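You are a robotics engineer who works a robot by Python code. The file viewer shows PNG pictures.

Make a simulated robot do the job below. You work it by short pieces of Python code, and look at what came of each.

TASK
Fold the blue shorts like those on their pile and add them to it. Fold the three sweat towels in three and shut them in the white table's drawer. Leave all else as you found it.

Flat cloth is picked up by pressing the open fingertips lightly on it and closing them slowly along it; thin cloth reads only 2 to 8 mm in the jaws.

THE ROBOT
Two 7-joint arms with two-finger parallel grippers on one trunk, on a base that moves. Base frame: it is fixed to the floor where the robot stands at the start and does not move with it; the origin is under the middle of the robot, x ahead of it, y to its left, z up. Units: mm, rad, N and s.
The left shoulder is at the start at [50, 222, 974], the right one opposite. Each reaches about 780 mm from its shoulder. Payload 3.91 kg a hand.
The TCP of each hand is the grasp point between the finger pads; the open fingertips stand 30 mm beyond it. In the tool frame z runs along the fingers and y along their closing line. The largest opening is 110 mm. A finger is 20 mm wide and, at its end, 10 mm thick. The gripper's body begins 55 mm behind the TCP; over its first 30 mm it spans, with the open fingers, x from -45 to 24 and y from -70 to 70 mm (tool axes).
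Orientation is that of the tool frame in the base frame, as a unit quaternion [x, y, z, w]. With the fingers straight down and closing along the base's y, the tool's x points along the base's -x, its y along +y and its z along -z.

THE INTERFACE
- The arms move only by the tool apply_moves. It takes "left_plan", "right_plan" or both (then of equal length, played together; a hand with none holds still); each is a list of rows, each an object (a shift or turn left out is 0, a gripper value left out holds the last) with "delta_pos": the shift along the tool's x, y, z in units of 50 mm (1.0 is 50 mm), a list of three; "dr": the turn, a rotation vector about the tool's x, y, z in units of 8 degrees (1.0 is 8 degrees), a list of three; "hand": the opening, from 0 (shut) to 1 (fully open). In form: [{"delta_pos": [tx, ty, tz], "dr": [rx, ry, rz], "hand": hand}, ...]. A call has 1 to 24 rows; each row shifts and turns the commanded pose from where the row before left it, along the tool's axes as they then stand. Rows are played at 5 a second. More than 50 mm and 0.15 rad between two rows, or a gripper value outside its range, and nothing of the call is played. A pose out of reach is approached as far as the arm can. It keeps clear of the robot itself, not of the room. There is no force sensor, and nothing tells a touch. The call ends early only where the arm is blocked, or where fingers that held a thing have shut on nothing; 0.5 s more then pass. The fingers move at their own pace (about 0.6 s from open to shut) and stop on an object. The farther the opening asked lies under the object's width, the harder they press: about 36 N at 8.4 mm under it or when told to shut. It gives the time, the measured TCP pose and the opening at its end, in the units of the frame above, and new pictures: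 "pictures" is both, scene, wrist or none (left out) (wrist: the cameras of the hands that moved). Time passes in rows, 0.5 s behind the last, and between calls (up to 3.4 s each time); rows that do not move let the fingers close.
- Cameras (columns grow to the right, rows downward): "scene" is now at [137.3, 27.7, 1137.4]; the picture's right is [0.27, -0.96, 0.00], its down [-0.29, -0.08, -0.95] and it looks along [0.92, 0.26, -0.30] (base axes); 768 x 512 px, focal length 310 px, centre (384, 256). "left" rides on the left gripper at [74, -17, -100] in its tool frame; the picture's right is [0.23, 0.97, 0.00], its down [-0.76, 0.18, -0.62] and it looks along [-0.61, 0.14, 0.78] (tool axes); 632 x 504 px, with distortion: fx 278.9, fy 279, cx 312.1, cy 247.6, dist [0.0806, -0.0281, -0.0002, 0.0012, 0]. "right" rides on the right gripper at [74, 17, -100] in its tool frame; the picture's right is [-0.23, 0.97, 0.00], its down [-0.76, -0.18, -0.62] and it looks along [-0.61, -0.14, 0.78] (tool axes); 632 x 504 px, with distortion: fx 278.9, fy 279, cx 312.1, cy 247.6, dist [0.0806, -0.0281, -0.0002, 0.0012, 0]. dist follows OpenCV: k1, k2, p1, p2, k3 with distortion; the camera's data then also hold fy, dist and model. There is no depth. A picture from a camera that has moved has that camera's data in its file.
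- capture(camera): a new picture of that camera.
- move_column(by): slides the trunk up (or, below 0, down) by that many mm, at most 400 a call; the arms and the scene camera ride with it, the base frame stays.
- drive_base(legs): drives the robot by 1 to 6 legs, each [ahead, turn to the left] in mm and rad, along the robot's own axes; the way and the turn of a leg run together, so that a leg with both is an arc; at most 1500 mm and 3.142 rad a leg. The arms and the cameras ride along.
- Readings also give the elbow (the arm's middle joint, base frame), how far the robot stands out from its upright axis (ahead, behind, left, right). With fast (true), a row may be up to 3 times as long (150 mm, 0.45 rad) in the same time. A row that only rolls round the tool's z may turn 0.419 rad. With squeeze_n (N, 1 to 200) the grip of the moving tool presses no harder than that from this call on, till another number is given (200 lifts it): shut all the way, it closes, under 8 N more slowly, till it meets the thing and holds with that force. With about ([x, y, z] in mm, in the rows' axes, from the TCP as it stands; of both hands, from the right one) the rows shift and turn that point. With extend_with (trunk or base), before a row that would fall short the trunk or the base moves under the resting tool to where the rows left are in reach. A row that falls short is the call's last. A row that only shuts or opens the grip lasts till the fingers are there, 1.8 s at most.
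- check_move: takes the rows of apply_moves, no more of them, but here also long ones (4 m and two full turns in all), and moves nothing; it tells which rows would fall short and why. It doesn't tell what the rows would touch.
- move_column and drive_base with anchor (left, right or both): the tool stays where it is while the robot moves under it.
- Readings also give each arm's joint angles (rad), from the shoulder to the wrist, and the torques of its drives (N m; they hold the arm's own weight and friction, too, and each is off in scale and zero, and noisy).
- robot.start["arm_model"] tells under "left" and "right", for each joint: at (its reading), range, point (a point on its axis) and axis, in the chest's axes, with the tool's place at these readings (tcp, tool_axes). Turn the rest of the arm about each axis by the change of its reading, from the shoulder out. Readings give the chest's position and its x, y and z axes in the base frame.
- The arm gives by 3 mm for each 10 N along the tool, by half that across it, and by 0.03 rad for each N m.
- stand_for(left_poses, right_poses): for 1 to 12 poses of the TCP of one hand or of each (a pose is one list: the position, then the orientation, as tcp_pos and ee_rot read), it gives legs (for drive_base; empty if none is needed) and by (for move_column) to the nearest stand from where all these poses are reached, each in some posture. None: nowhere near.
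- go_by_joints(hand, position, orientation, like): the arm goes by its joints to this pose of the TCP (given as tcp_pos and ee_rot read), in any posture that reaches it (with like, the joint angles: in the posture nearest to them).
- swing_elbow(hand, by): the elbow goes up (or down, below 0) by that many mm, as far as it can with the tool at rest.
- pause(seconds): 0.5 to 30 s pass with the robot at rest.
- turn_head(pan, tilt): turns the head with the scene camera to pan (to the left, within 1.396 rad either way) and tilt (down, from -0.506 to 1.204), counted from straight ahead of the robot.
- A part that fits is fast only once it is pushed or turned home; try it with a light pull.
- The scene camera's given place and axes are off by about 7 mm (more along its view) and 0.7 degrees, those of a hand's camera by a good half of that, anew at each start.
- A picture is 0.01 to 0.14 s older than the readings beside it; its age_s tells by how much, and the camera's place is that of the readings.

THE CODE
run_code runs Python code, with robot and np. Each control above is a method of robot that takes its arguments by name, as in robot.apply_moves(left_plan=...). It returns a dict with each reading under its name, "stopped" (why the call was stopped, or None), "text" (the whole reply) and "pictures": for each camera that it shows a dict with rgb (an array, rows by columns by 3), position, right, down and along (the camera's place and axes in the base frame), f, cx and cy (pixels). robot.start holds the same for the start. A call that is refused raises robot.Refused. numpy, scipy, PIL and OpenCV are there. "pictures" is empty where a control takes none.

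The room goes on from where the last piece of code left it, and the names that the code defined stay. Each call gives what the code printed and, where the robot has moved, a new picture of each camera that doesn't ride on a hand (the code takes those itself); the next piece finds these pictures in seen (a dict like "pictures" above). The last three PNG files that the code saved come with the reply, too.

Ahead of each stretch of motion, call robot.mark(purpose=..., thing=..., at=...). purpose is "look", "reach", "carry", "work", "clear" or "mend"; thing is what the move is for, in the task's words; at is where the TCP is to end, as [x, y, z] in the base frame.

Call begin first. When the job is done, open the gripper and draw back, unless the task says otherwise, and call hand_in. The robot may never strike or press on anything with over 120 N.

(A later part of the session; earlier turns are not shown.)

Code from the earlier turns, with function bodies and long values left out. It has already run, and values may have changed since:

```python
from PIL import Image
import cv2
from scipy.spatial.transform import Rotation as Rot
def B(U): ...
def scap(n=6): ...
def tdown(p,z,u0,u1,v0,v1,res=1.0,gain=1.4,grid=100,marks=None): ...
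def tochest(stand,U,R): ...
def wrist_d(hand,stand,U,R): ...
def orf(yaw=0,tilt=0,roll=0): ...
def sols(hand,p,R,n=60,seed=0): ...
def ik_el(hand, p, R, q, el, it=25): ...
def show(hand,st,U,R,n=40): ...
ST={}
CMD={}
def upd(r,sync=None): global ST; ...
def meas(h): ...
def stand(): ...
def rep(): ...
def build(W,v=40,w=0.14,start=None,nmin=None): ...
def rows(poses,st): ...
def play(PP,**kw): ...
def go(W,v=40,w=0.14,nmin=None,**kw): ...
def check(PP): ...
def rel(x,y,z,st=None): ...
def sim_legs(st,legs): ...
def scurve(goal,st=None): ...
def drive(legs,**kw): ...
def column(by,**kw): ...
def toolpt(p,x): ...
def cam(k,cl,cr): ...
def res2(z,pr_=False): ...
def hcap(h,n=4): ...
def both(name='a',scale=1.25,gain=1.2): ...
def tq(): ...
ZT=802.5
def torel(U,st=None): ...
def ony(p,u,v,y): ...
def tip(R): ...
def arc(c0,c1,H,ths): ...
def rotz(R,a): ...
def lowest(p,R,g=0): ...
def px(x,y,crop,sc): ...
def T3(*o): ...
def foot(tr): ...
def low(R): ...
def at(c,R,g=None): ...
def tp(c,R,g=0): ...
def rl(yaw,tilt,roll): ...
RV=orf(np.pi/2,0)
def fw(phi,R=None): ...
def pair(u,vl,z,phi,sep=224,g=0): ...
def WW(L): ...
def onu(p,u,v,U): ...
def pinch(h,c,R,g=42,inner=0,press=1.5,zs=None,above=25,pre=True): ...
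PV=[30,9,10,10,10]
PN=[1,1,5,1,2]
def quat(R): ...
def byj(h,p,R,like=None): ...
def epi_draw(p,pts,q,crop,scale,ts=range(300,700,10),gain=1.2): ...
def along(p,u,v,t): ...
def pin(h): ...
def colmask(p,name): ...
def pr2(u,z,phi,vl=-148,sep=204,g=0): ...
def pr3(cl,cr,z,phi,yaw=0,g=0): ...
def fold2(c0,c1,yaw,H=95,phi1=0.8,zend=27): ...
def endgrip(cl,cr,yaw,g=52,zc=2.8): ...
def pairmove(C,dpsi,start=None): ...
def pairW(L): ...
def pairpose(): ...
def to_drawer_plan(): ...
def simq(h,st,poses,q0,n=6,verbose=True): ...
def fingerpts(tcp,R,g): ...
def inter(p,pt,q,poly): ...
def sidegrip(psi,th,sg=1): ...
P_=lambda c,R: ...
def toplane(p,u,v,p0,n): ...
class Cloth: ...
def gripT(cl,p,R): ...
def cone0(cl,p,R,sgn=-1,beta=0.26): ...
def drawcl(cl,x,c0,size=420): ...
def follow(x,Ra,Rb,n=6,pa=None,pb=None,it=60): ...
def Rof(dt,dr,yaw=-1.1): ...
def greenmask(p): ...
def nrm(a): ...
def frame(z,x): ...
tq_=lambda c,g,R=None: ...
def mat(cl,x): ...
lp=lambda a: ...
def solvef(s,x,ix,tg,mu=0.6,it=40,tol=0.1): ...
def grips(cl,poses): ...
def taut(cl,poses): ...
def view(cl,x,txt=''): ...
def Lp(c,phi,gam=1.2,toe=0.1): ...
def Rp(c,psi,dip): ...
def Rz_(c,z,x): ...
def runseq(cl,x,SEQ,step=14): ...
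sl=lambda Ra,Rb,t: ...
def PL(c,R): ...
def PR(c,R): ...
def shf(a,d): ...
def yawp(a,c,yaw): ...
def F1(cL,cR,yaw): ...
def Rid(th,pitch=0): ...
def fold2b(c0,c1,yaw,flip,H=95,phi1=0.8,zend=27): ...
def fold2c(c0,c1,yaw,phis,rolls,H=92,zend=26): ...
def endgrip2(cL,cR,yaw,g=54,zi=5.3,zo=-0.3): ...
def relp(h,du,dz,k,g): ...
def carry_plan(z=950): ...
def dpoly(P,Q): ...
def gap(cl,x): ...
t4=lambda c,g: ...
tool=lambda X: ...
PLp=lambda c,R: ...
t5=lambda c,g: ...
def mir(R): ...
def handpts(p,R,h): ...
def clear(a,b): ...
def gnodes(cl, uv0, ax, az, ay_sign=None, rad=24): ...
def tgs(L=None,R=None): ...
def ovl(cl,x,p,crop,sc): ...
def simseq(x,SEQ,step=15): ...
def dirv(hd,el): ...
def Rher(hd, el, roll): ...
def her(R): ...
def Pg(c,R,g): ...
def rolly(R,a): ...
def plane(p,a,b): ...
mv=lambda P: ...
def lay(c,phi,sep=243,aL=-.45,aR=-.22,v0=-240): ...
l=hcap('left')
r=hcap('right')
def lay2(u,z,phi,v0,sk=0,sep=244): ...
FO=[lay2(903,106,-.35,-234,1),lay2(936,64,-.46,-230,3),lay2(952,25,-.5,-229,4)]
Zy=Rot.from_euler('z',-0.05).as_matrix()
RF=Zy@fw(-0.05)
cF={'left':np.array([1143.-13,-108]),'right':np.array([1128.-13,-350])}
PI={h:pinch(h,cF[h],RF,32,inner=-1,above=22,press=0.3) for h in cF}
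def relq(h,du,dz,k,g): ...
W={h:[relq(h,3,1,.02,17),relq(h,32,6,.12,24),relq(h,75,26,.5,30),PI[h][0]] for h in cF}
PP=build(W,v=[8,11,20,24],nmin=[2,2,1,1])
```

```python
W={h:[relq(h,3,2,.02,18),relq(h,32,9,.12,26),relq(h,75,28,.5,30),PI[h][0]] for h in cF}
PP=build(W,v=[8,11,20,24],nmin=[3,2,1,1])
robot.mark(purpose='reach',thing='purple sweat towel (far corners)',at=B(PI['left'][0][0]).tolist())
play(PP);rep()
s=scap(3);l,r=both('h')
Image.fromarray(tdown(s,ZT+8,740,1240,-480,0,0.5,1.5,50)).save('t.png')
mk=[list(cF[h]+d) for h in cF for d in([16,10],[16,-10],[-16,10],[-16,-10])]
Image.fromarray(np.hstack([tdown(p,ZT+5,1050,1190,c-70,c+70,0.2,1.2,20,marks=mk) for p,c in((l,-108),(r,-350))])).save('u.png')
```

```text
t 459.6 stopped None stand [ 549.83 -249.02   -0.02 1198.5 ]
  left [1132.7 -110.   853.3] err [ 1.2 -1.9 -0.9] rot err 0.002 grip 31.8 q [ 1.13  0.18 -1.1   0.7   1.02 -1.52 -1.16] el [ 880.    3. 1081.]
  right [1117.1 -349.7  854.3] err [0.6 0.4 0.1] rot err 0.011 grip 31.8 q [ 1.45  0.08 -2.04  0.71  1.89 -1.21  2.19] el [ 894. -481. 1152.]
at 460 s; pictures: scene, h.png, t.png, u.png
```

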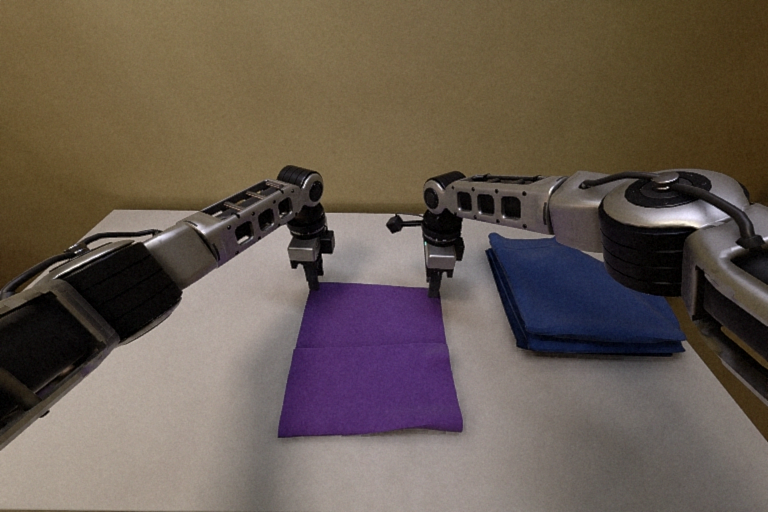

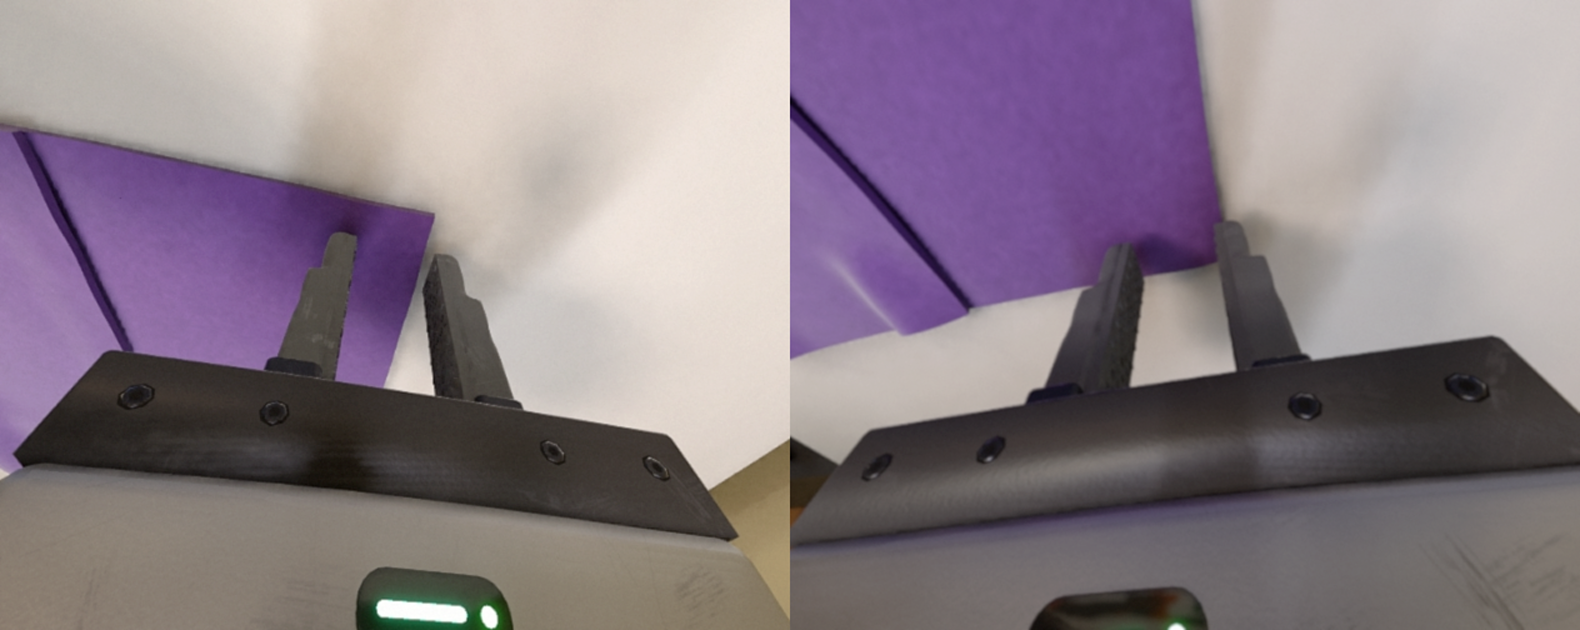

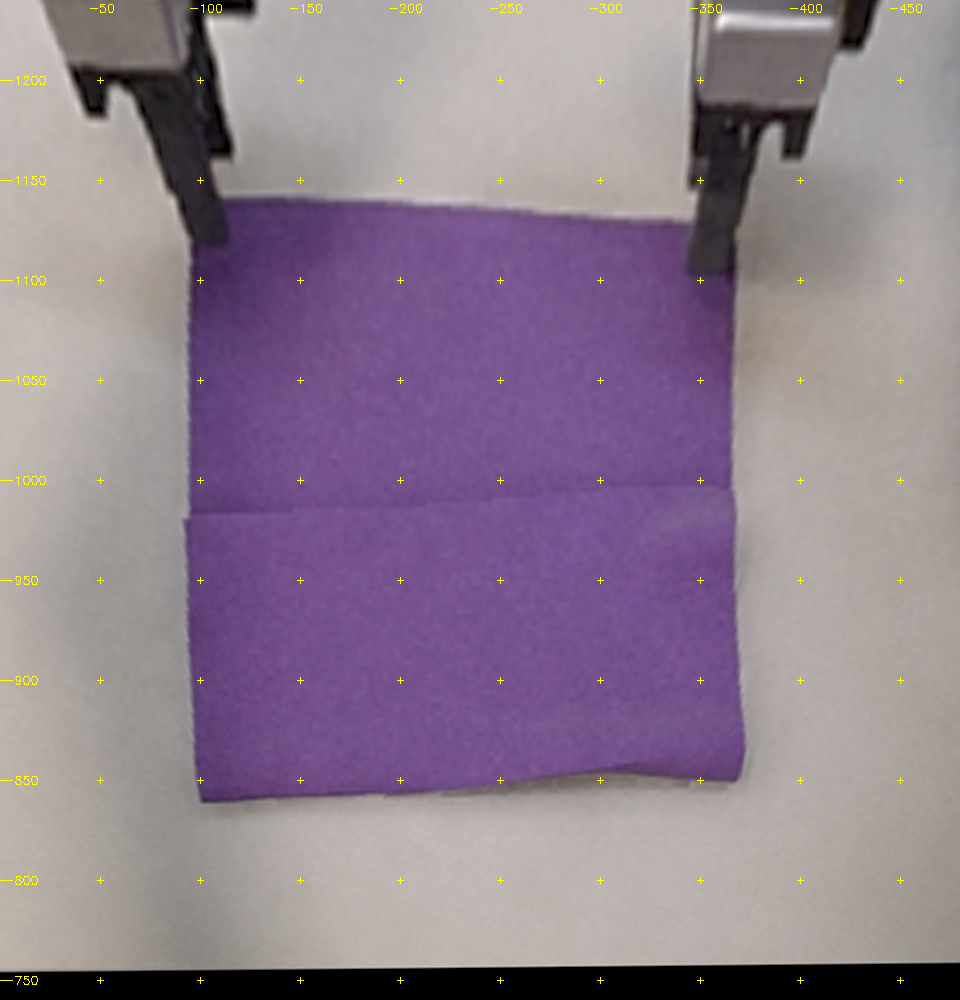

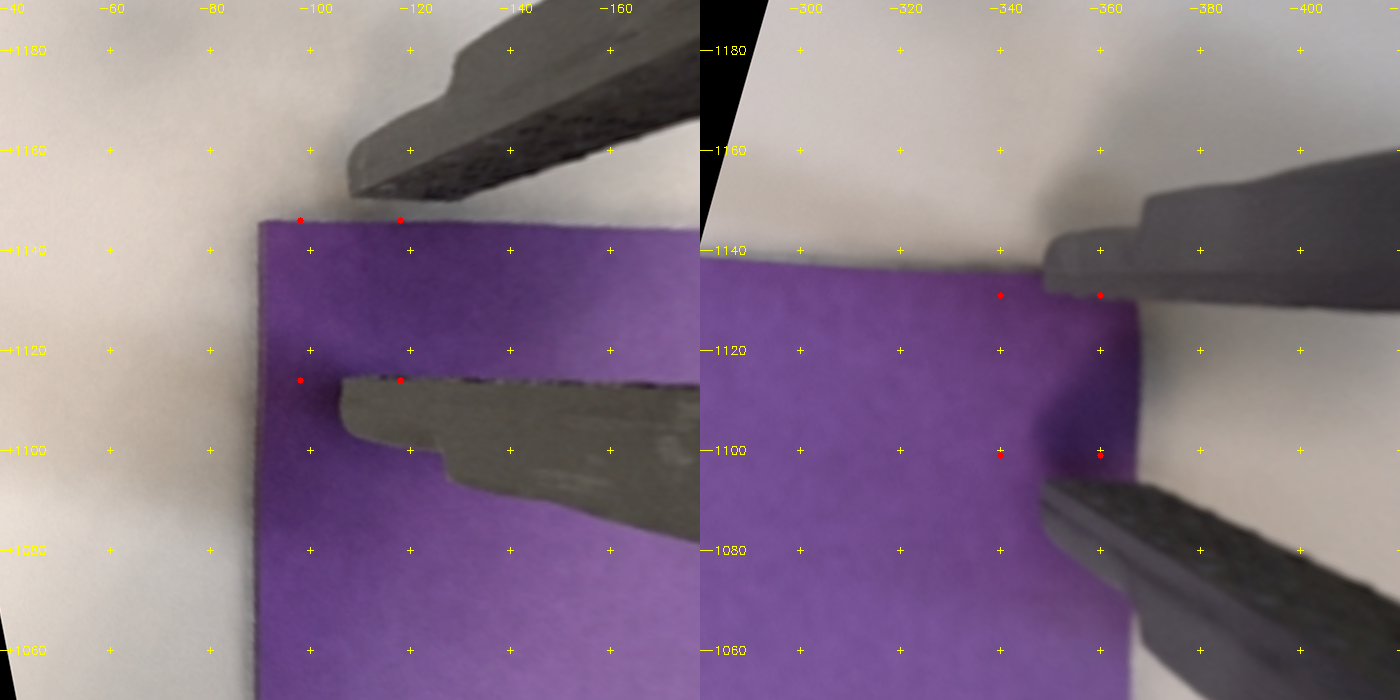

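```python
cF={'left':np.array([1133.,-104]),'right':np.array([1123.,-351])}
PI={h:pinch(h,cF[h],RF,32,inner=-1,above=10,press=0.3) for h in cF}
PI['left']=[shf(p,[0,0,.6]) for p in PI['left']]
PP=build(PI,v=[12]+PV[1:],nmin=PN)
if 'every row' in check(PP)['text']:
    robot.mark(purpose='reach',thing='purple sweat towel (far corners)',at=B(PI['left'][-1][0]).tolist())
    play(PP);rep();l,r=both('h')
```

```text
11 rows: every row is in reach
t 462.7 stopped None stand [ 549.83 -249.02   -0.02 1198.5 ]
  left [1124.  -105.6  834.4] err [ 1.4 -2.1 -0.5] rot err 0.004 grip 4.5 q [ 1.08  0.2  -1.09  0.75  1.01 -1.5  -1.15] el [ 873.   11. 1069.]
  right [1113.  -350.5  834.3] err [ 0.4 -0.1  0. ] rot err 0.009 grip 3.9 q [ 1.4   0.07 -2.03  0.69  1.87 -1.18  2.19] el [ 892. -480. 1139.]
at 463 s; pictures: scene, h.png
```

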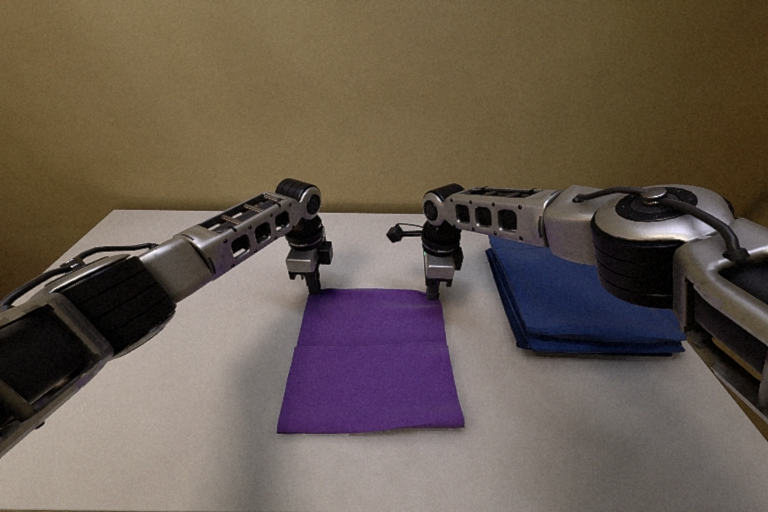

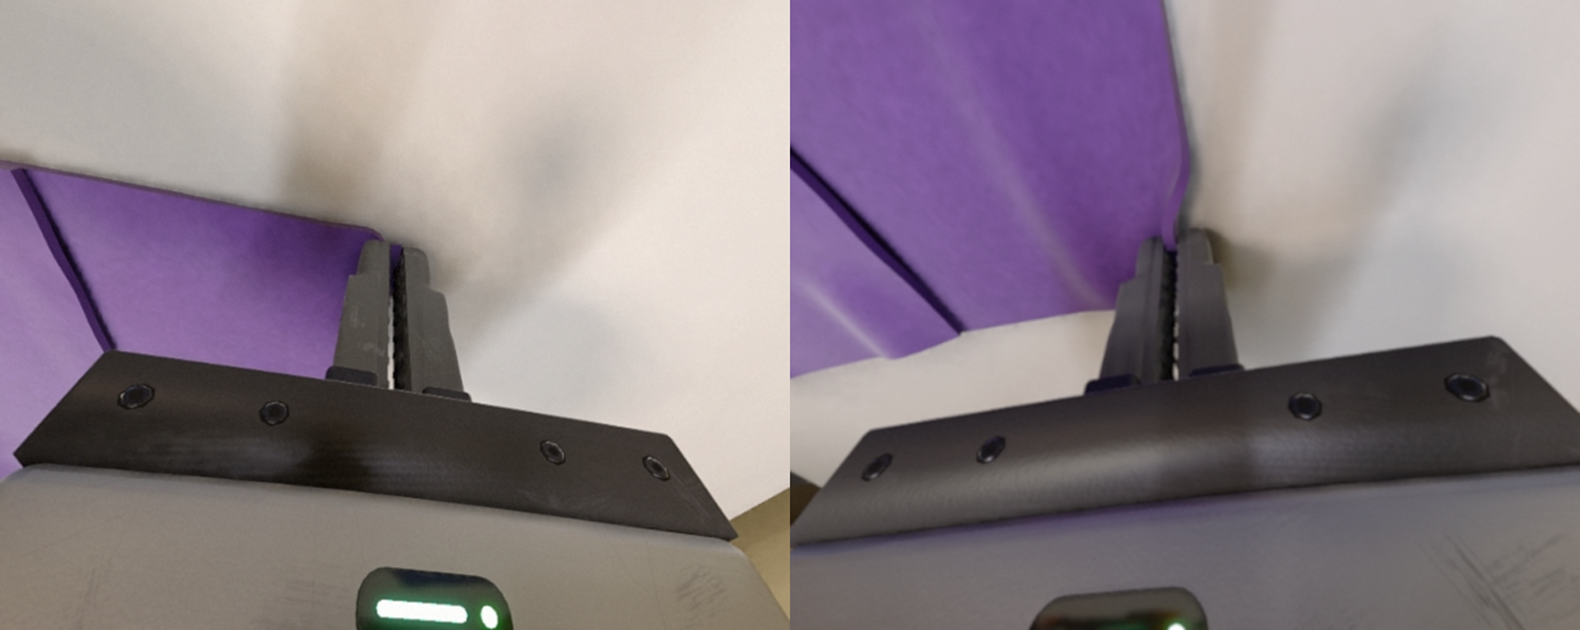

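```python
l=hcap('left');r=hcap('right');s=scap(3)
f=lambda p,c:cv2.resize((255*np.clip((p['rgb']/255.)**(1/1.6),0,1)).astype(np.uint8)[c[1]:c[3],c[0]:c[2]],None,fx=7,fy=7,interpolation=cv2.INTER_CUBIC)
Image.fromarray(np.hstack([f(l,(260,150,360,250)),f(r,(255,120,355,220))])).save('a.png')
Image.fromarray(tdown(s,ZT+8,790,1190,-430,-30,0.45,1.5,50)).save('t.png')
```

```text
at 463 s; pictures: a.png, t.png
```

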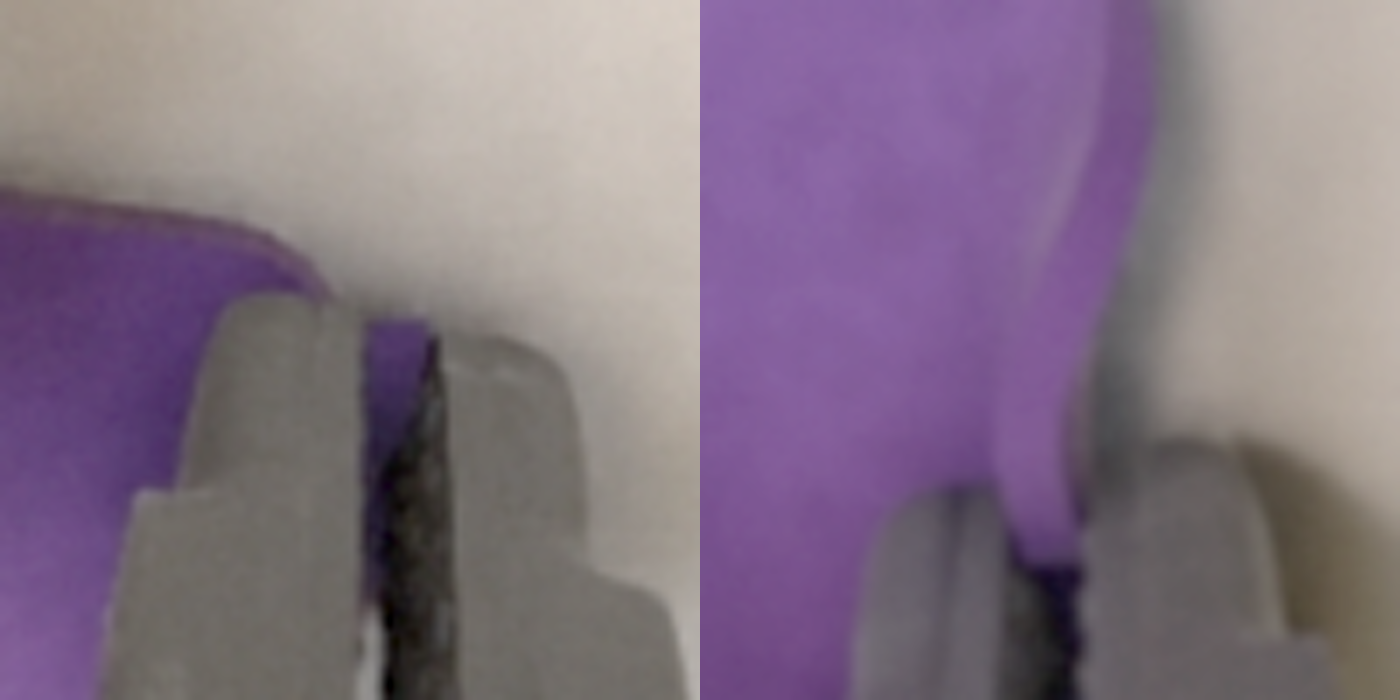

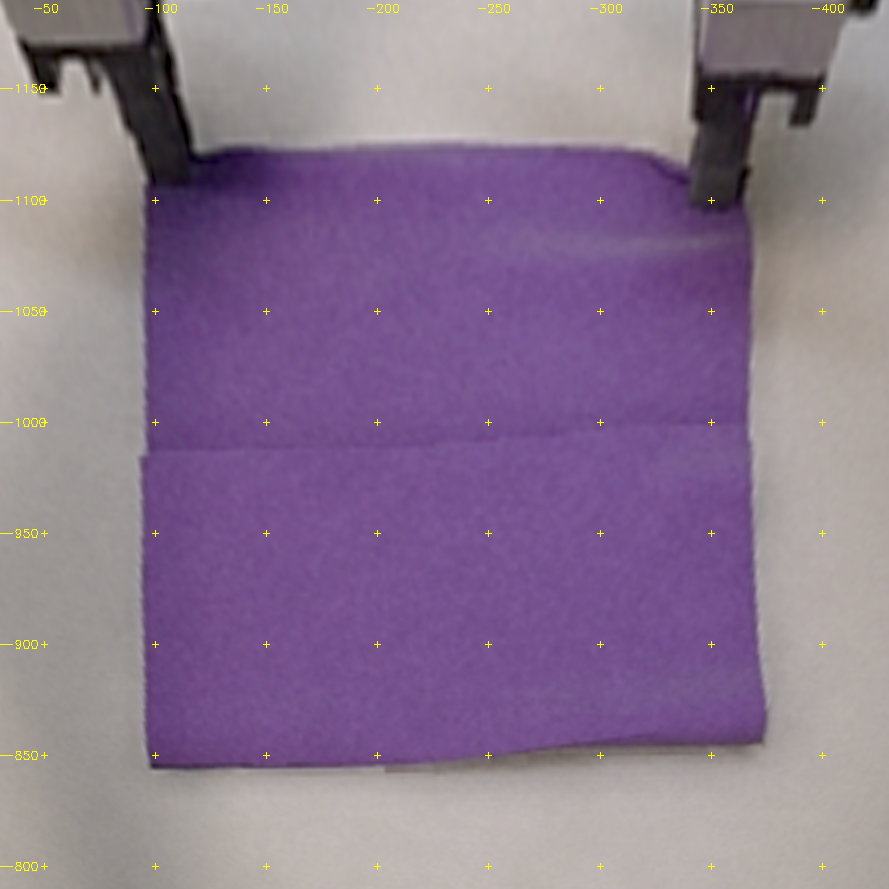

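```python
qR=ST['right_joint angles'];qL=ST['left_joint angles'];st=stand()
def fold2d(c0,c1,y0,y1,phis,rolls,H,zend=30):
    W={}
    for h in c0:
        P=arc([*c0[h],ZT+4],[*c1[h],ZT+zend],H[h],np.radians([25,60,95,130,160,180]))
        W[h]=[tp(p,Rot.from_euler('z',y0+(y1-y0)*f).as_matrix()@Rot.from_euler('y',-(phis[h]+.05)*f+.05).as_matrix()@Rot.from_euler('x',rolls[h]*f).as_matrix()@RV) for p,f in zip(P,[0.05,0.22,0.45,0.7,0.92,1])]
    return W
c0={h:pin(h)[:2] for h in CMD};c1={'left':np.array([880,-105.]),'right':np.array([908,-352.])}
print(c0,np.linalg.norm(c0['left']-c0['right']),np.linalg.norm(c1['left']-c1['right']))
W2=fold2d(c0,c1,-.05,.09,{'left':.75,'right':.7},{'left':0,'right':.3},{'left':92,'right':80})
for h in W2: print([(p[0]+28*p[1][:,2]).round().tolist() for p in W2[h]])
PP=build(W2,v=[9,14,18,18,14,9]);check(PP);print([clear(a,b) for a,b in zip(PP['left'],PP['right'])][::3])
simq('left',st,[p[:2] for p in W2['left']],qL);simq('right',st,[p[:2] for p in W2['right']],qR);print([lowest(*W2[h][-1]) for h in W2])
```

```text
{'left': array([1121.23, -103.41]), 'right': array([1111.23, -350.41])} 247.2023462671825 248.58197842965205
[[1110.0, -103.0, 847.0], [1061.0, -104.0, 893.0], [990.0, -104.0, 912.0], [923.0, -105.0, 898.0], [887.0, -105.0, 863.0], [880.0, -105.0, 832.0]]
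[[1102.0, -350.0, 842.0], [1060.0, -351.0, 882.0], [1001.0, -351.0, 900.0], [944.0, -352.0, 889.0], [914.0, -352.0, 859.0], [908.0, -352.0, 832.0]]
26 rows: every row is in reach
[np.float64(77.0), np.float64(79.0), np.float64(82.0), np.float64(85.0), np.float64(90.0), np.float64(96.0), np.float64(103.0), np.float64(110.0), np.float64(114.0)]
  left [1110. -103.  875.] q [ 1.08  0.32 -1.07  1.02  1.01 -1.59 -1.02] err 0.001 el [ 309.  298. -127.] wd 531
  left [1057. -104.  920.] q [ 1.    0.53 -1.04  1.56  0.98 -1.68 -0.74] err 0.001 el [ 280.  357. -134.] wd 445
  left [ 982. -104.  939.] q [ 0.88  0.7  -1.04  2.05  0.84 -1.71 -0.44] err 0.000 el [ 241.  400. -144.] wd 338
  left [ 909. -105.  923.] q [ 0.72  0.79 -1.17  2.39  0.47 -1.72 -0.19] err 0.000 el [ 202.  421. -163.] wd 253
  left [ 870. -106.  885.] q [ 0.55  0.81 -1.39  2.44 -0.01 -1.69 -0.05] err 0.000 el [ 168.  423. -186.] wd 238
  left [ 861. -107.  853.] q [ 0.47  0.8  -1.48  2.36 -0.21 -1.62  0.02] err 0.001 el [ 153.  421. -197.] wd 259
  right [1102. -351.  870.] q [ 1.51  0.17 -2.04  0.94  1.84 -1.15  2.31] err 0.001 el [ 345. -256.  -27.] wd 540
  right [1057. -353.  910.] q [ 1.69  0.38 -2.1   1.46  1.68 -0.99  2.61] err 0.000 el [ 332. -316.   25.] wd 463
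  right [ 993. -355.  927.] q [ 1.66  0.62 -1.99  1.93  1.23 -1.    2.95] err 0.001 el [ 303. -379.   14.] wd 367
  right [ 932. -358.  913.] q [ 1.08  0.83 -1.52  2.25  0.69 -1.23  2.95] err 0.001 el [ 240. -429. -101.] wd 289
  right [ 899. -361.  881.] q [ 0.76  0.93 -1.47  2.34  0.27 -1.09  2.95] err 0.000 el [ 186. -448. -140.] wd 267
  right [ 892. -362.  853.] q [ 0.61  0.94 -1.44  2.28  0.08 -0.98  2.95] err 0.001 el [ 162. -450. -156.] wd 280
[(np.float64(824.2), np.float64(845.5), np.float64(891.6)), (np.float64(822.3), np.float64(837.9), np.float64(905.4))]
at 463 s; pictures: scene
```

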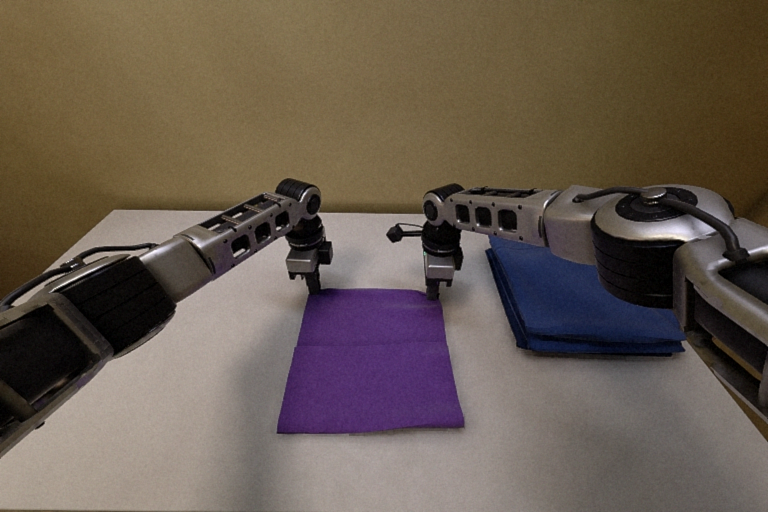

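```python
robot.mark(purpose='work',thing='purple sweat towel (second fold)',at=B(W2['left'][-1][0]).tolist())
play(PP);rep()
s=scap(3);l,r=both('h')
Image.fromarray(tdown(s,ZT+14,760,1110,-430,-30,0.45,1.5,50)).save('t.png')
```

```text
t 468.8 stopped None stand [ 549.83 -249.02   -0.02 1197.2 ]
  left [ 862.  -108.3  852.4] err [ 1.  -1.6 -0.6] rot err 0.008 grip 3.6 q [ 0.51  0.79 -1.52  2.37 -0.2  -1.63  0.04] el [ 720.  170. 1003.]
  right [ 892.  -362.9  852.4] err [ 0.4 -1.1 -0.6] rot err 0.008 grip 3.9 q [ 0.69  0.95 -1.54  2.29  0.06 -0.97  3.01] el [ 716. -704. 1052.]
at 469 s; pictures: scene, h.png, t.png
```

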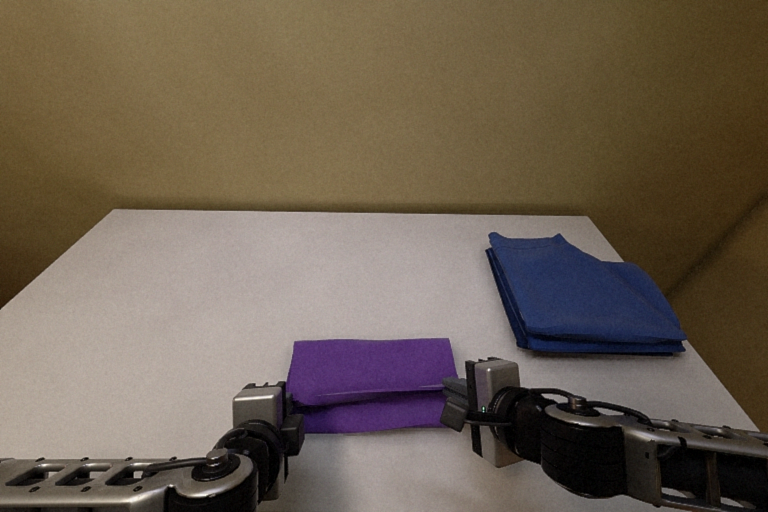

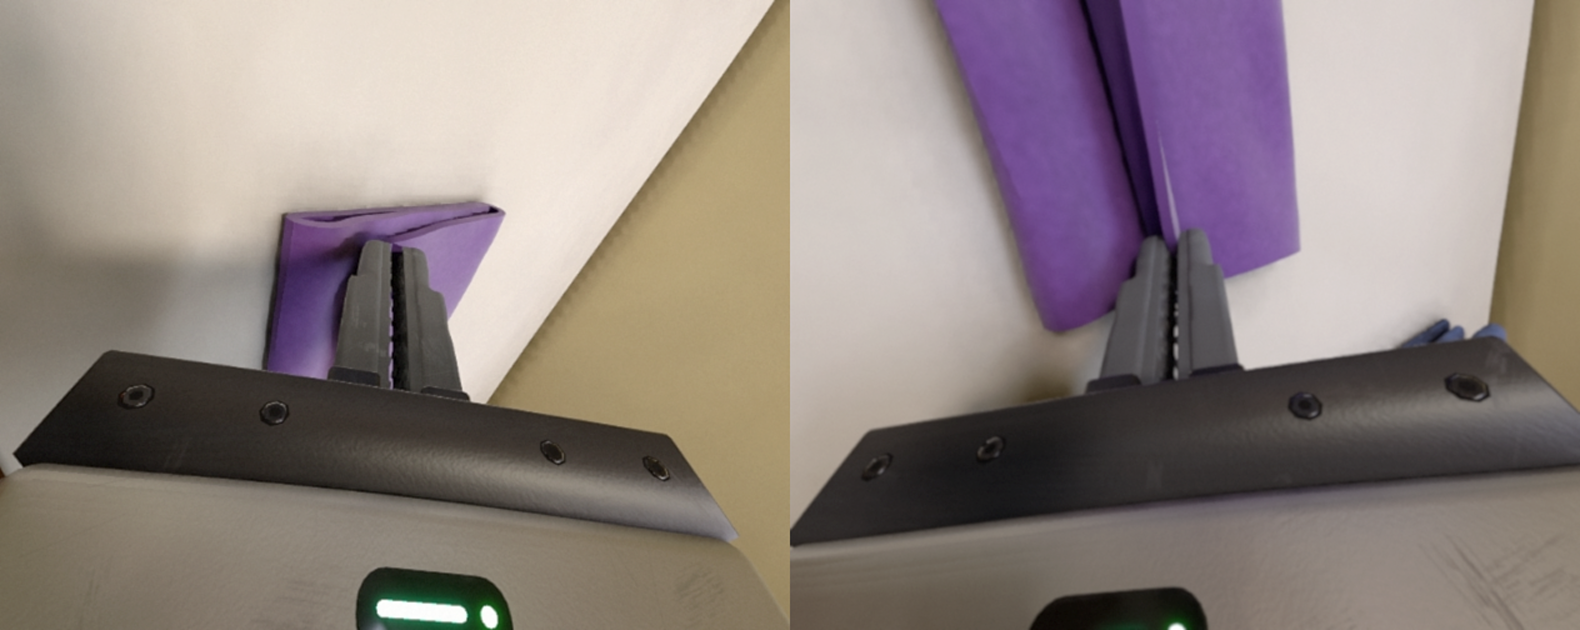

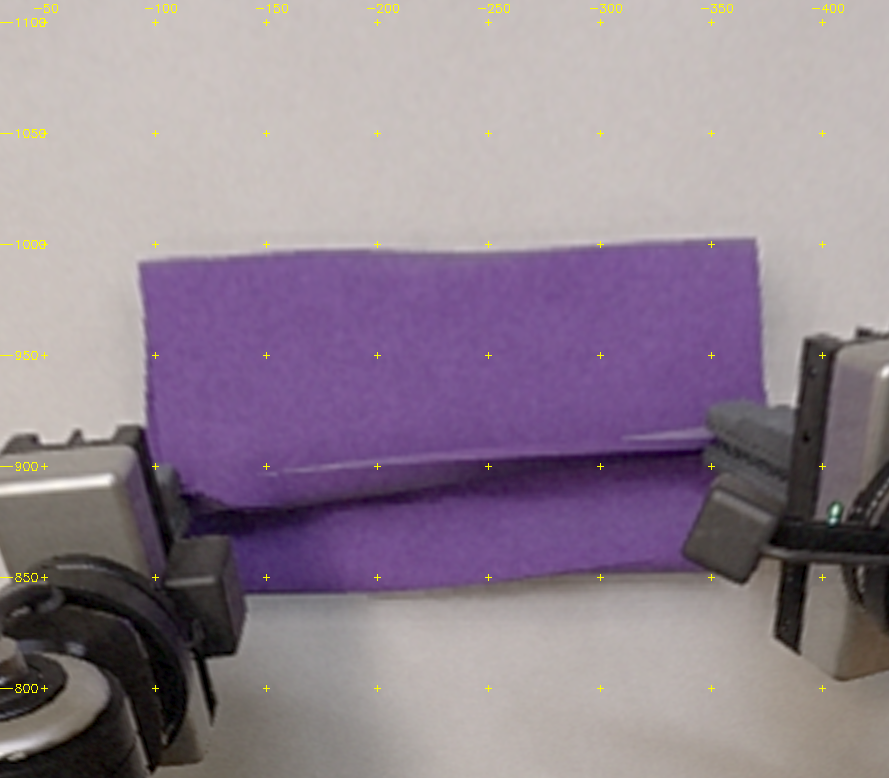

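```python
l=hcap('left');r=hcap('right');s=scap(4)
f=lambda p,c,k:cv2.resize((255*np.clip((p['rgb']/255.)**(1/1.5),0,1)).astype(np.uint8)[c[1]:c[3],c[0]:c[2]],None,fx=k,fy=k,interpolation=cv2.INTER_CUBIC)
Image.fromarray(f(l,(205,140,420,260),7)).save('a.png');Image.fromarray(f(r,(150,0,420,270),4)).save('b.png');Image.fromarray(f(s,(275,330,475,445),7)).save('c.png')
```

```text
at 469 s; pictures: a.png, b.png, c.png
```

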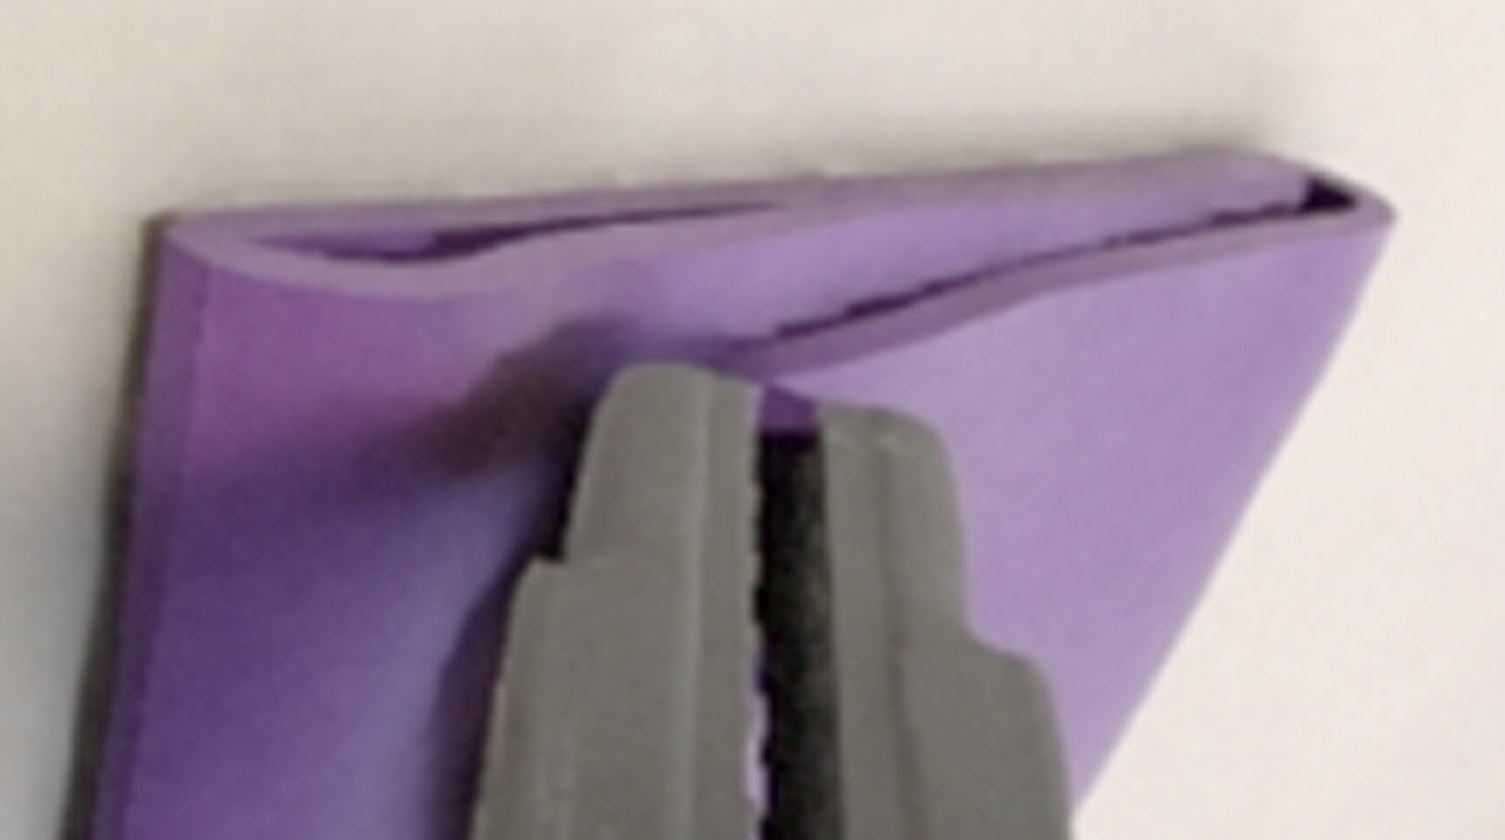

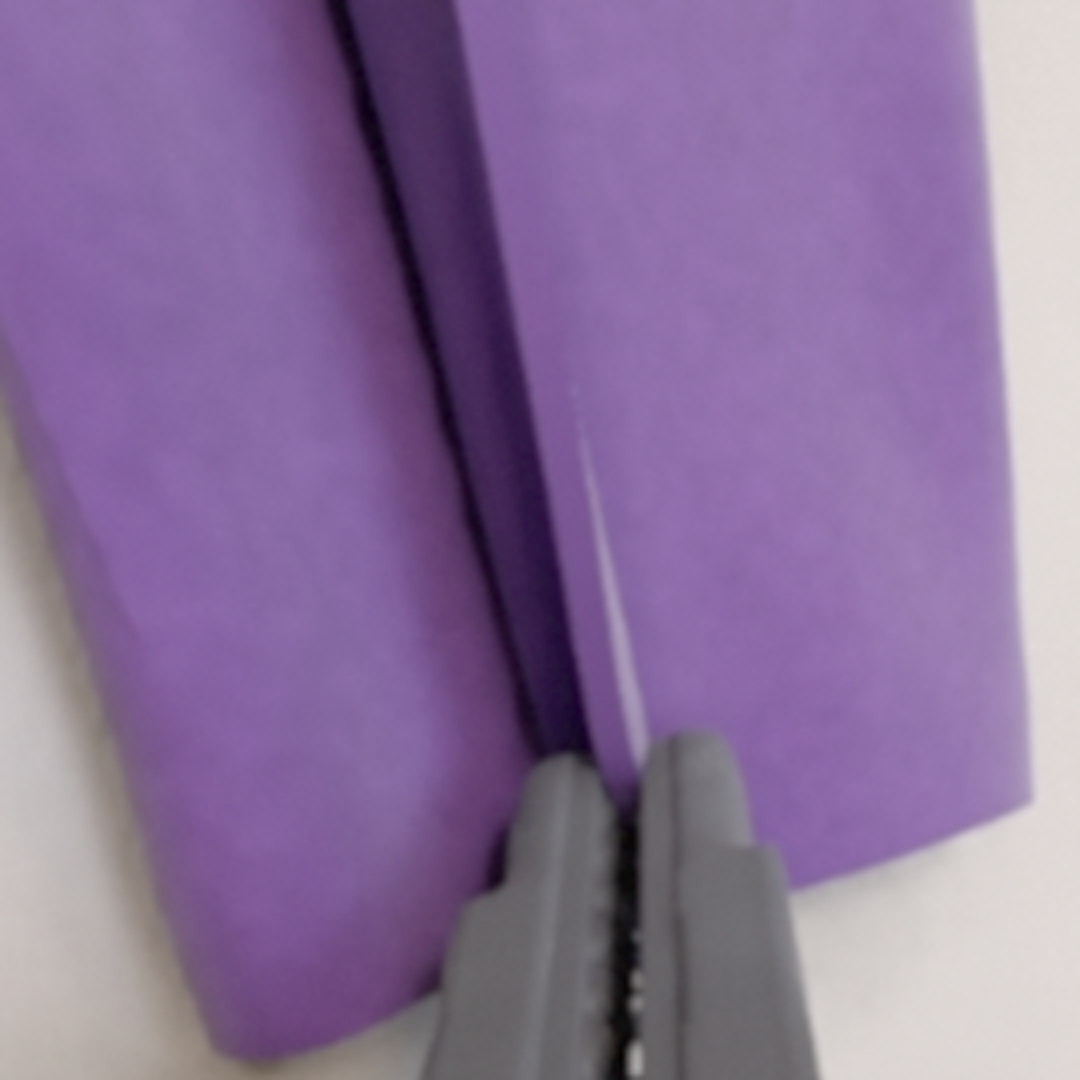

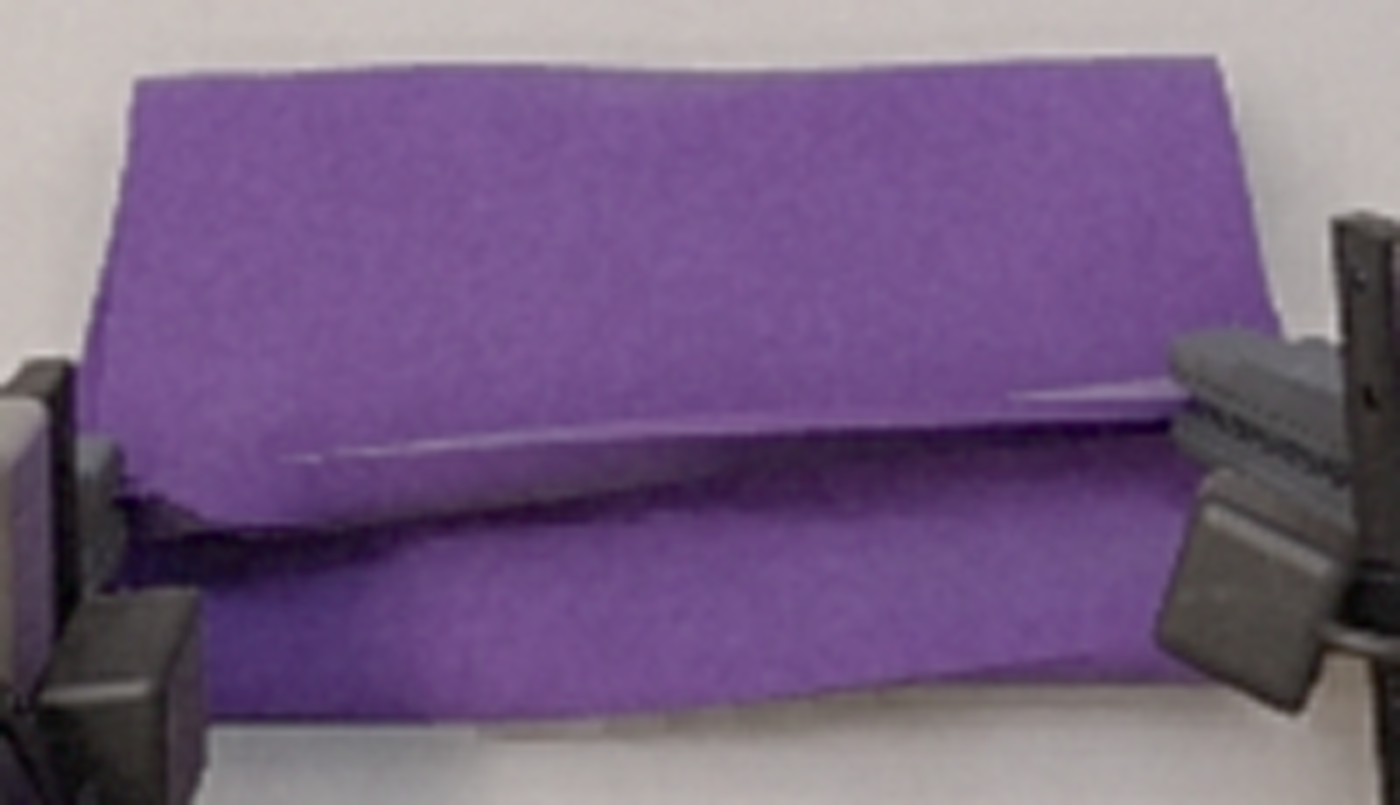

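```python
def pull(h,d,dyaw=0,dphi=0):
    R=Rot.from_euler('z',dyaw).as_matrix()@Rot.from_euler('y',-dphi).as_matrix()@CMD[h][1];return tp(pin(h)+d,R,0)
W={'left':[pull('left',[-20,0,2])],'right':[pull('right',[-22,0,2],0.06)]}
PP=build(W,v=6)
if 'every row' in check(PP)['text']:
    robot.mark(purpose='work',thing='purple sweat towel (second fold)',at=B(W['left'][-1][0]).tolist())
    play(PP);rep()
    l=hcap('left');r=hcap('right');s=scap(4)
    Image.fromarray(f(l,(205,140,420,260),7)).save('a.png');Image.fromarray(f(r,(150,0,420,270),4)).save('b.png');Image.fromarray(f(s,(275,330,475,445),7)).save('c.png')
```

```text
4 rows: every row is in reach
t 470.0 stopped None stand [ 549.83 -249.02   -0.02 1197.1 ]
  left [ 842.3 -108.5  854.4] err [ 1.3 -1.8 -0.6] rot err 0.008 grip 3.6 q [ 0.47  0.8  -1.55  2.41 -0.26 -1.68  0.06] el [712. 170. 999.]
  right [ 870.4 -364.4  854.7] err [ 0.2 -1.6 -0.3] rot err 0.007 grip 3.9 q [ 0.55  1.   -1.43  2.35  0.04 -0.94  2.91] el [ 691. -712. 1046.]
at 470 s; pictures: scene, a.png, b.png, c.png
```

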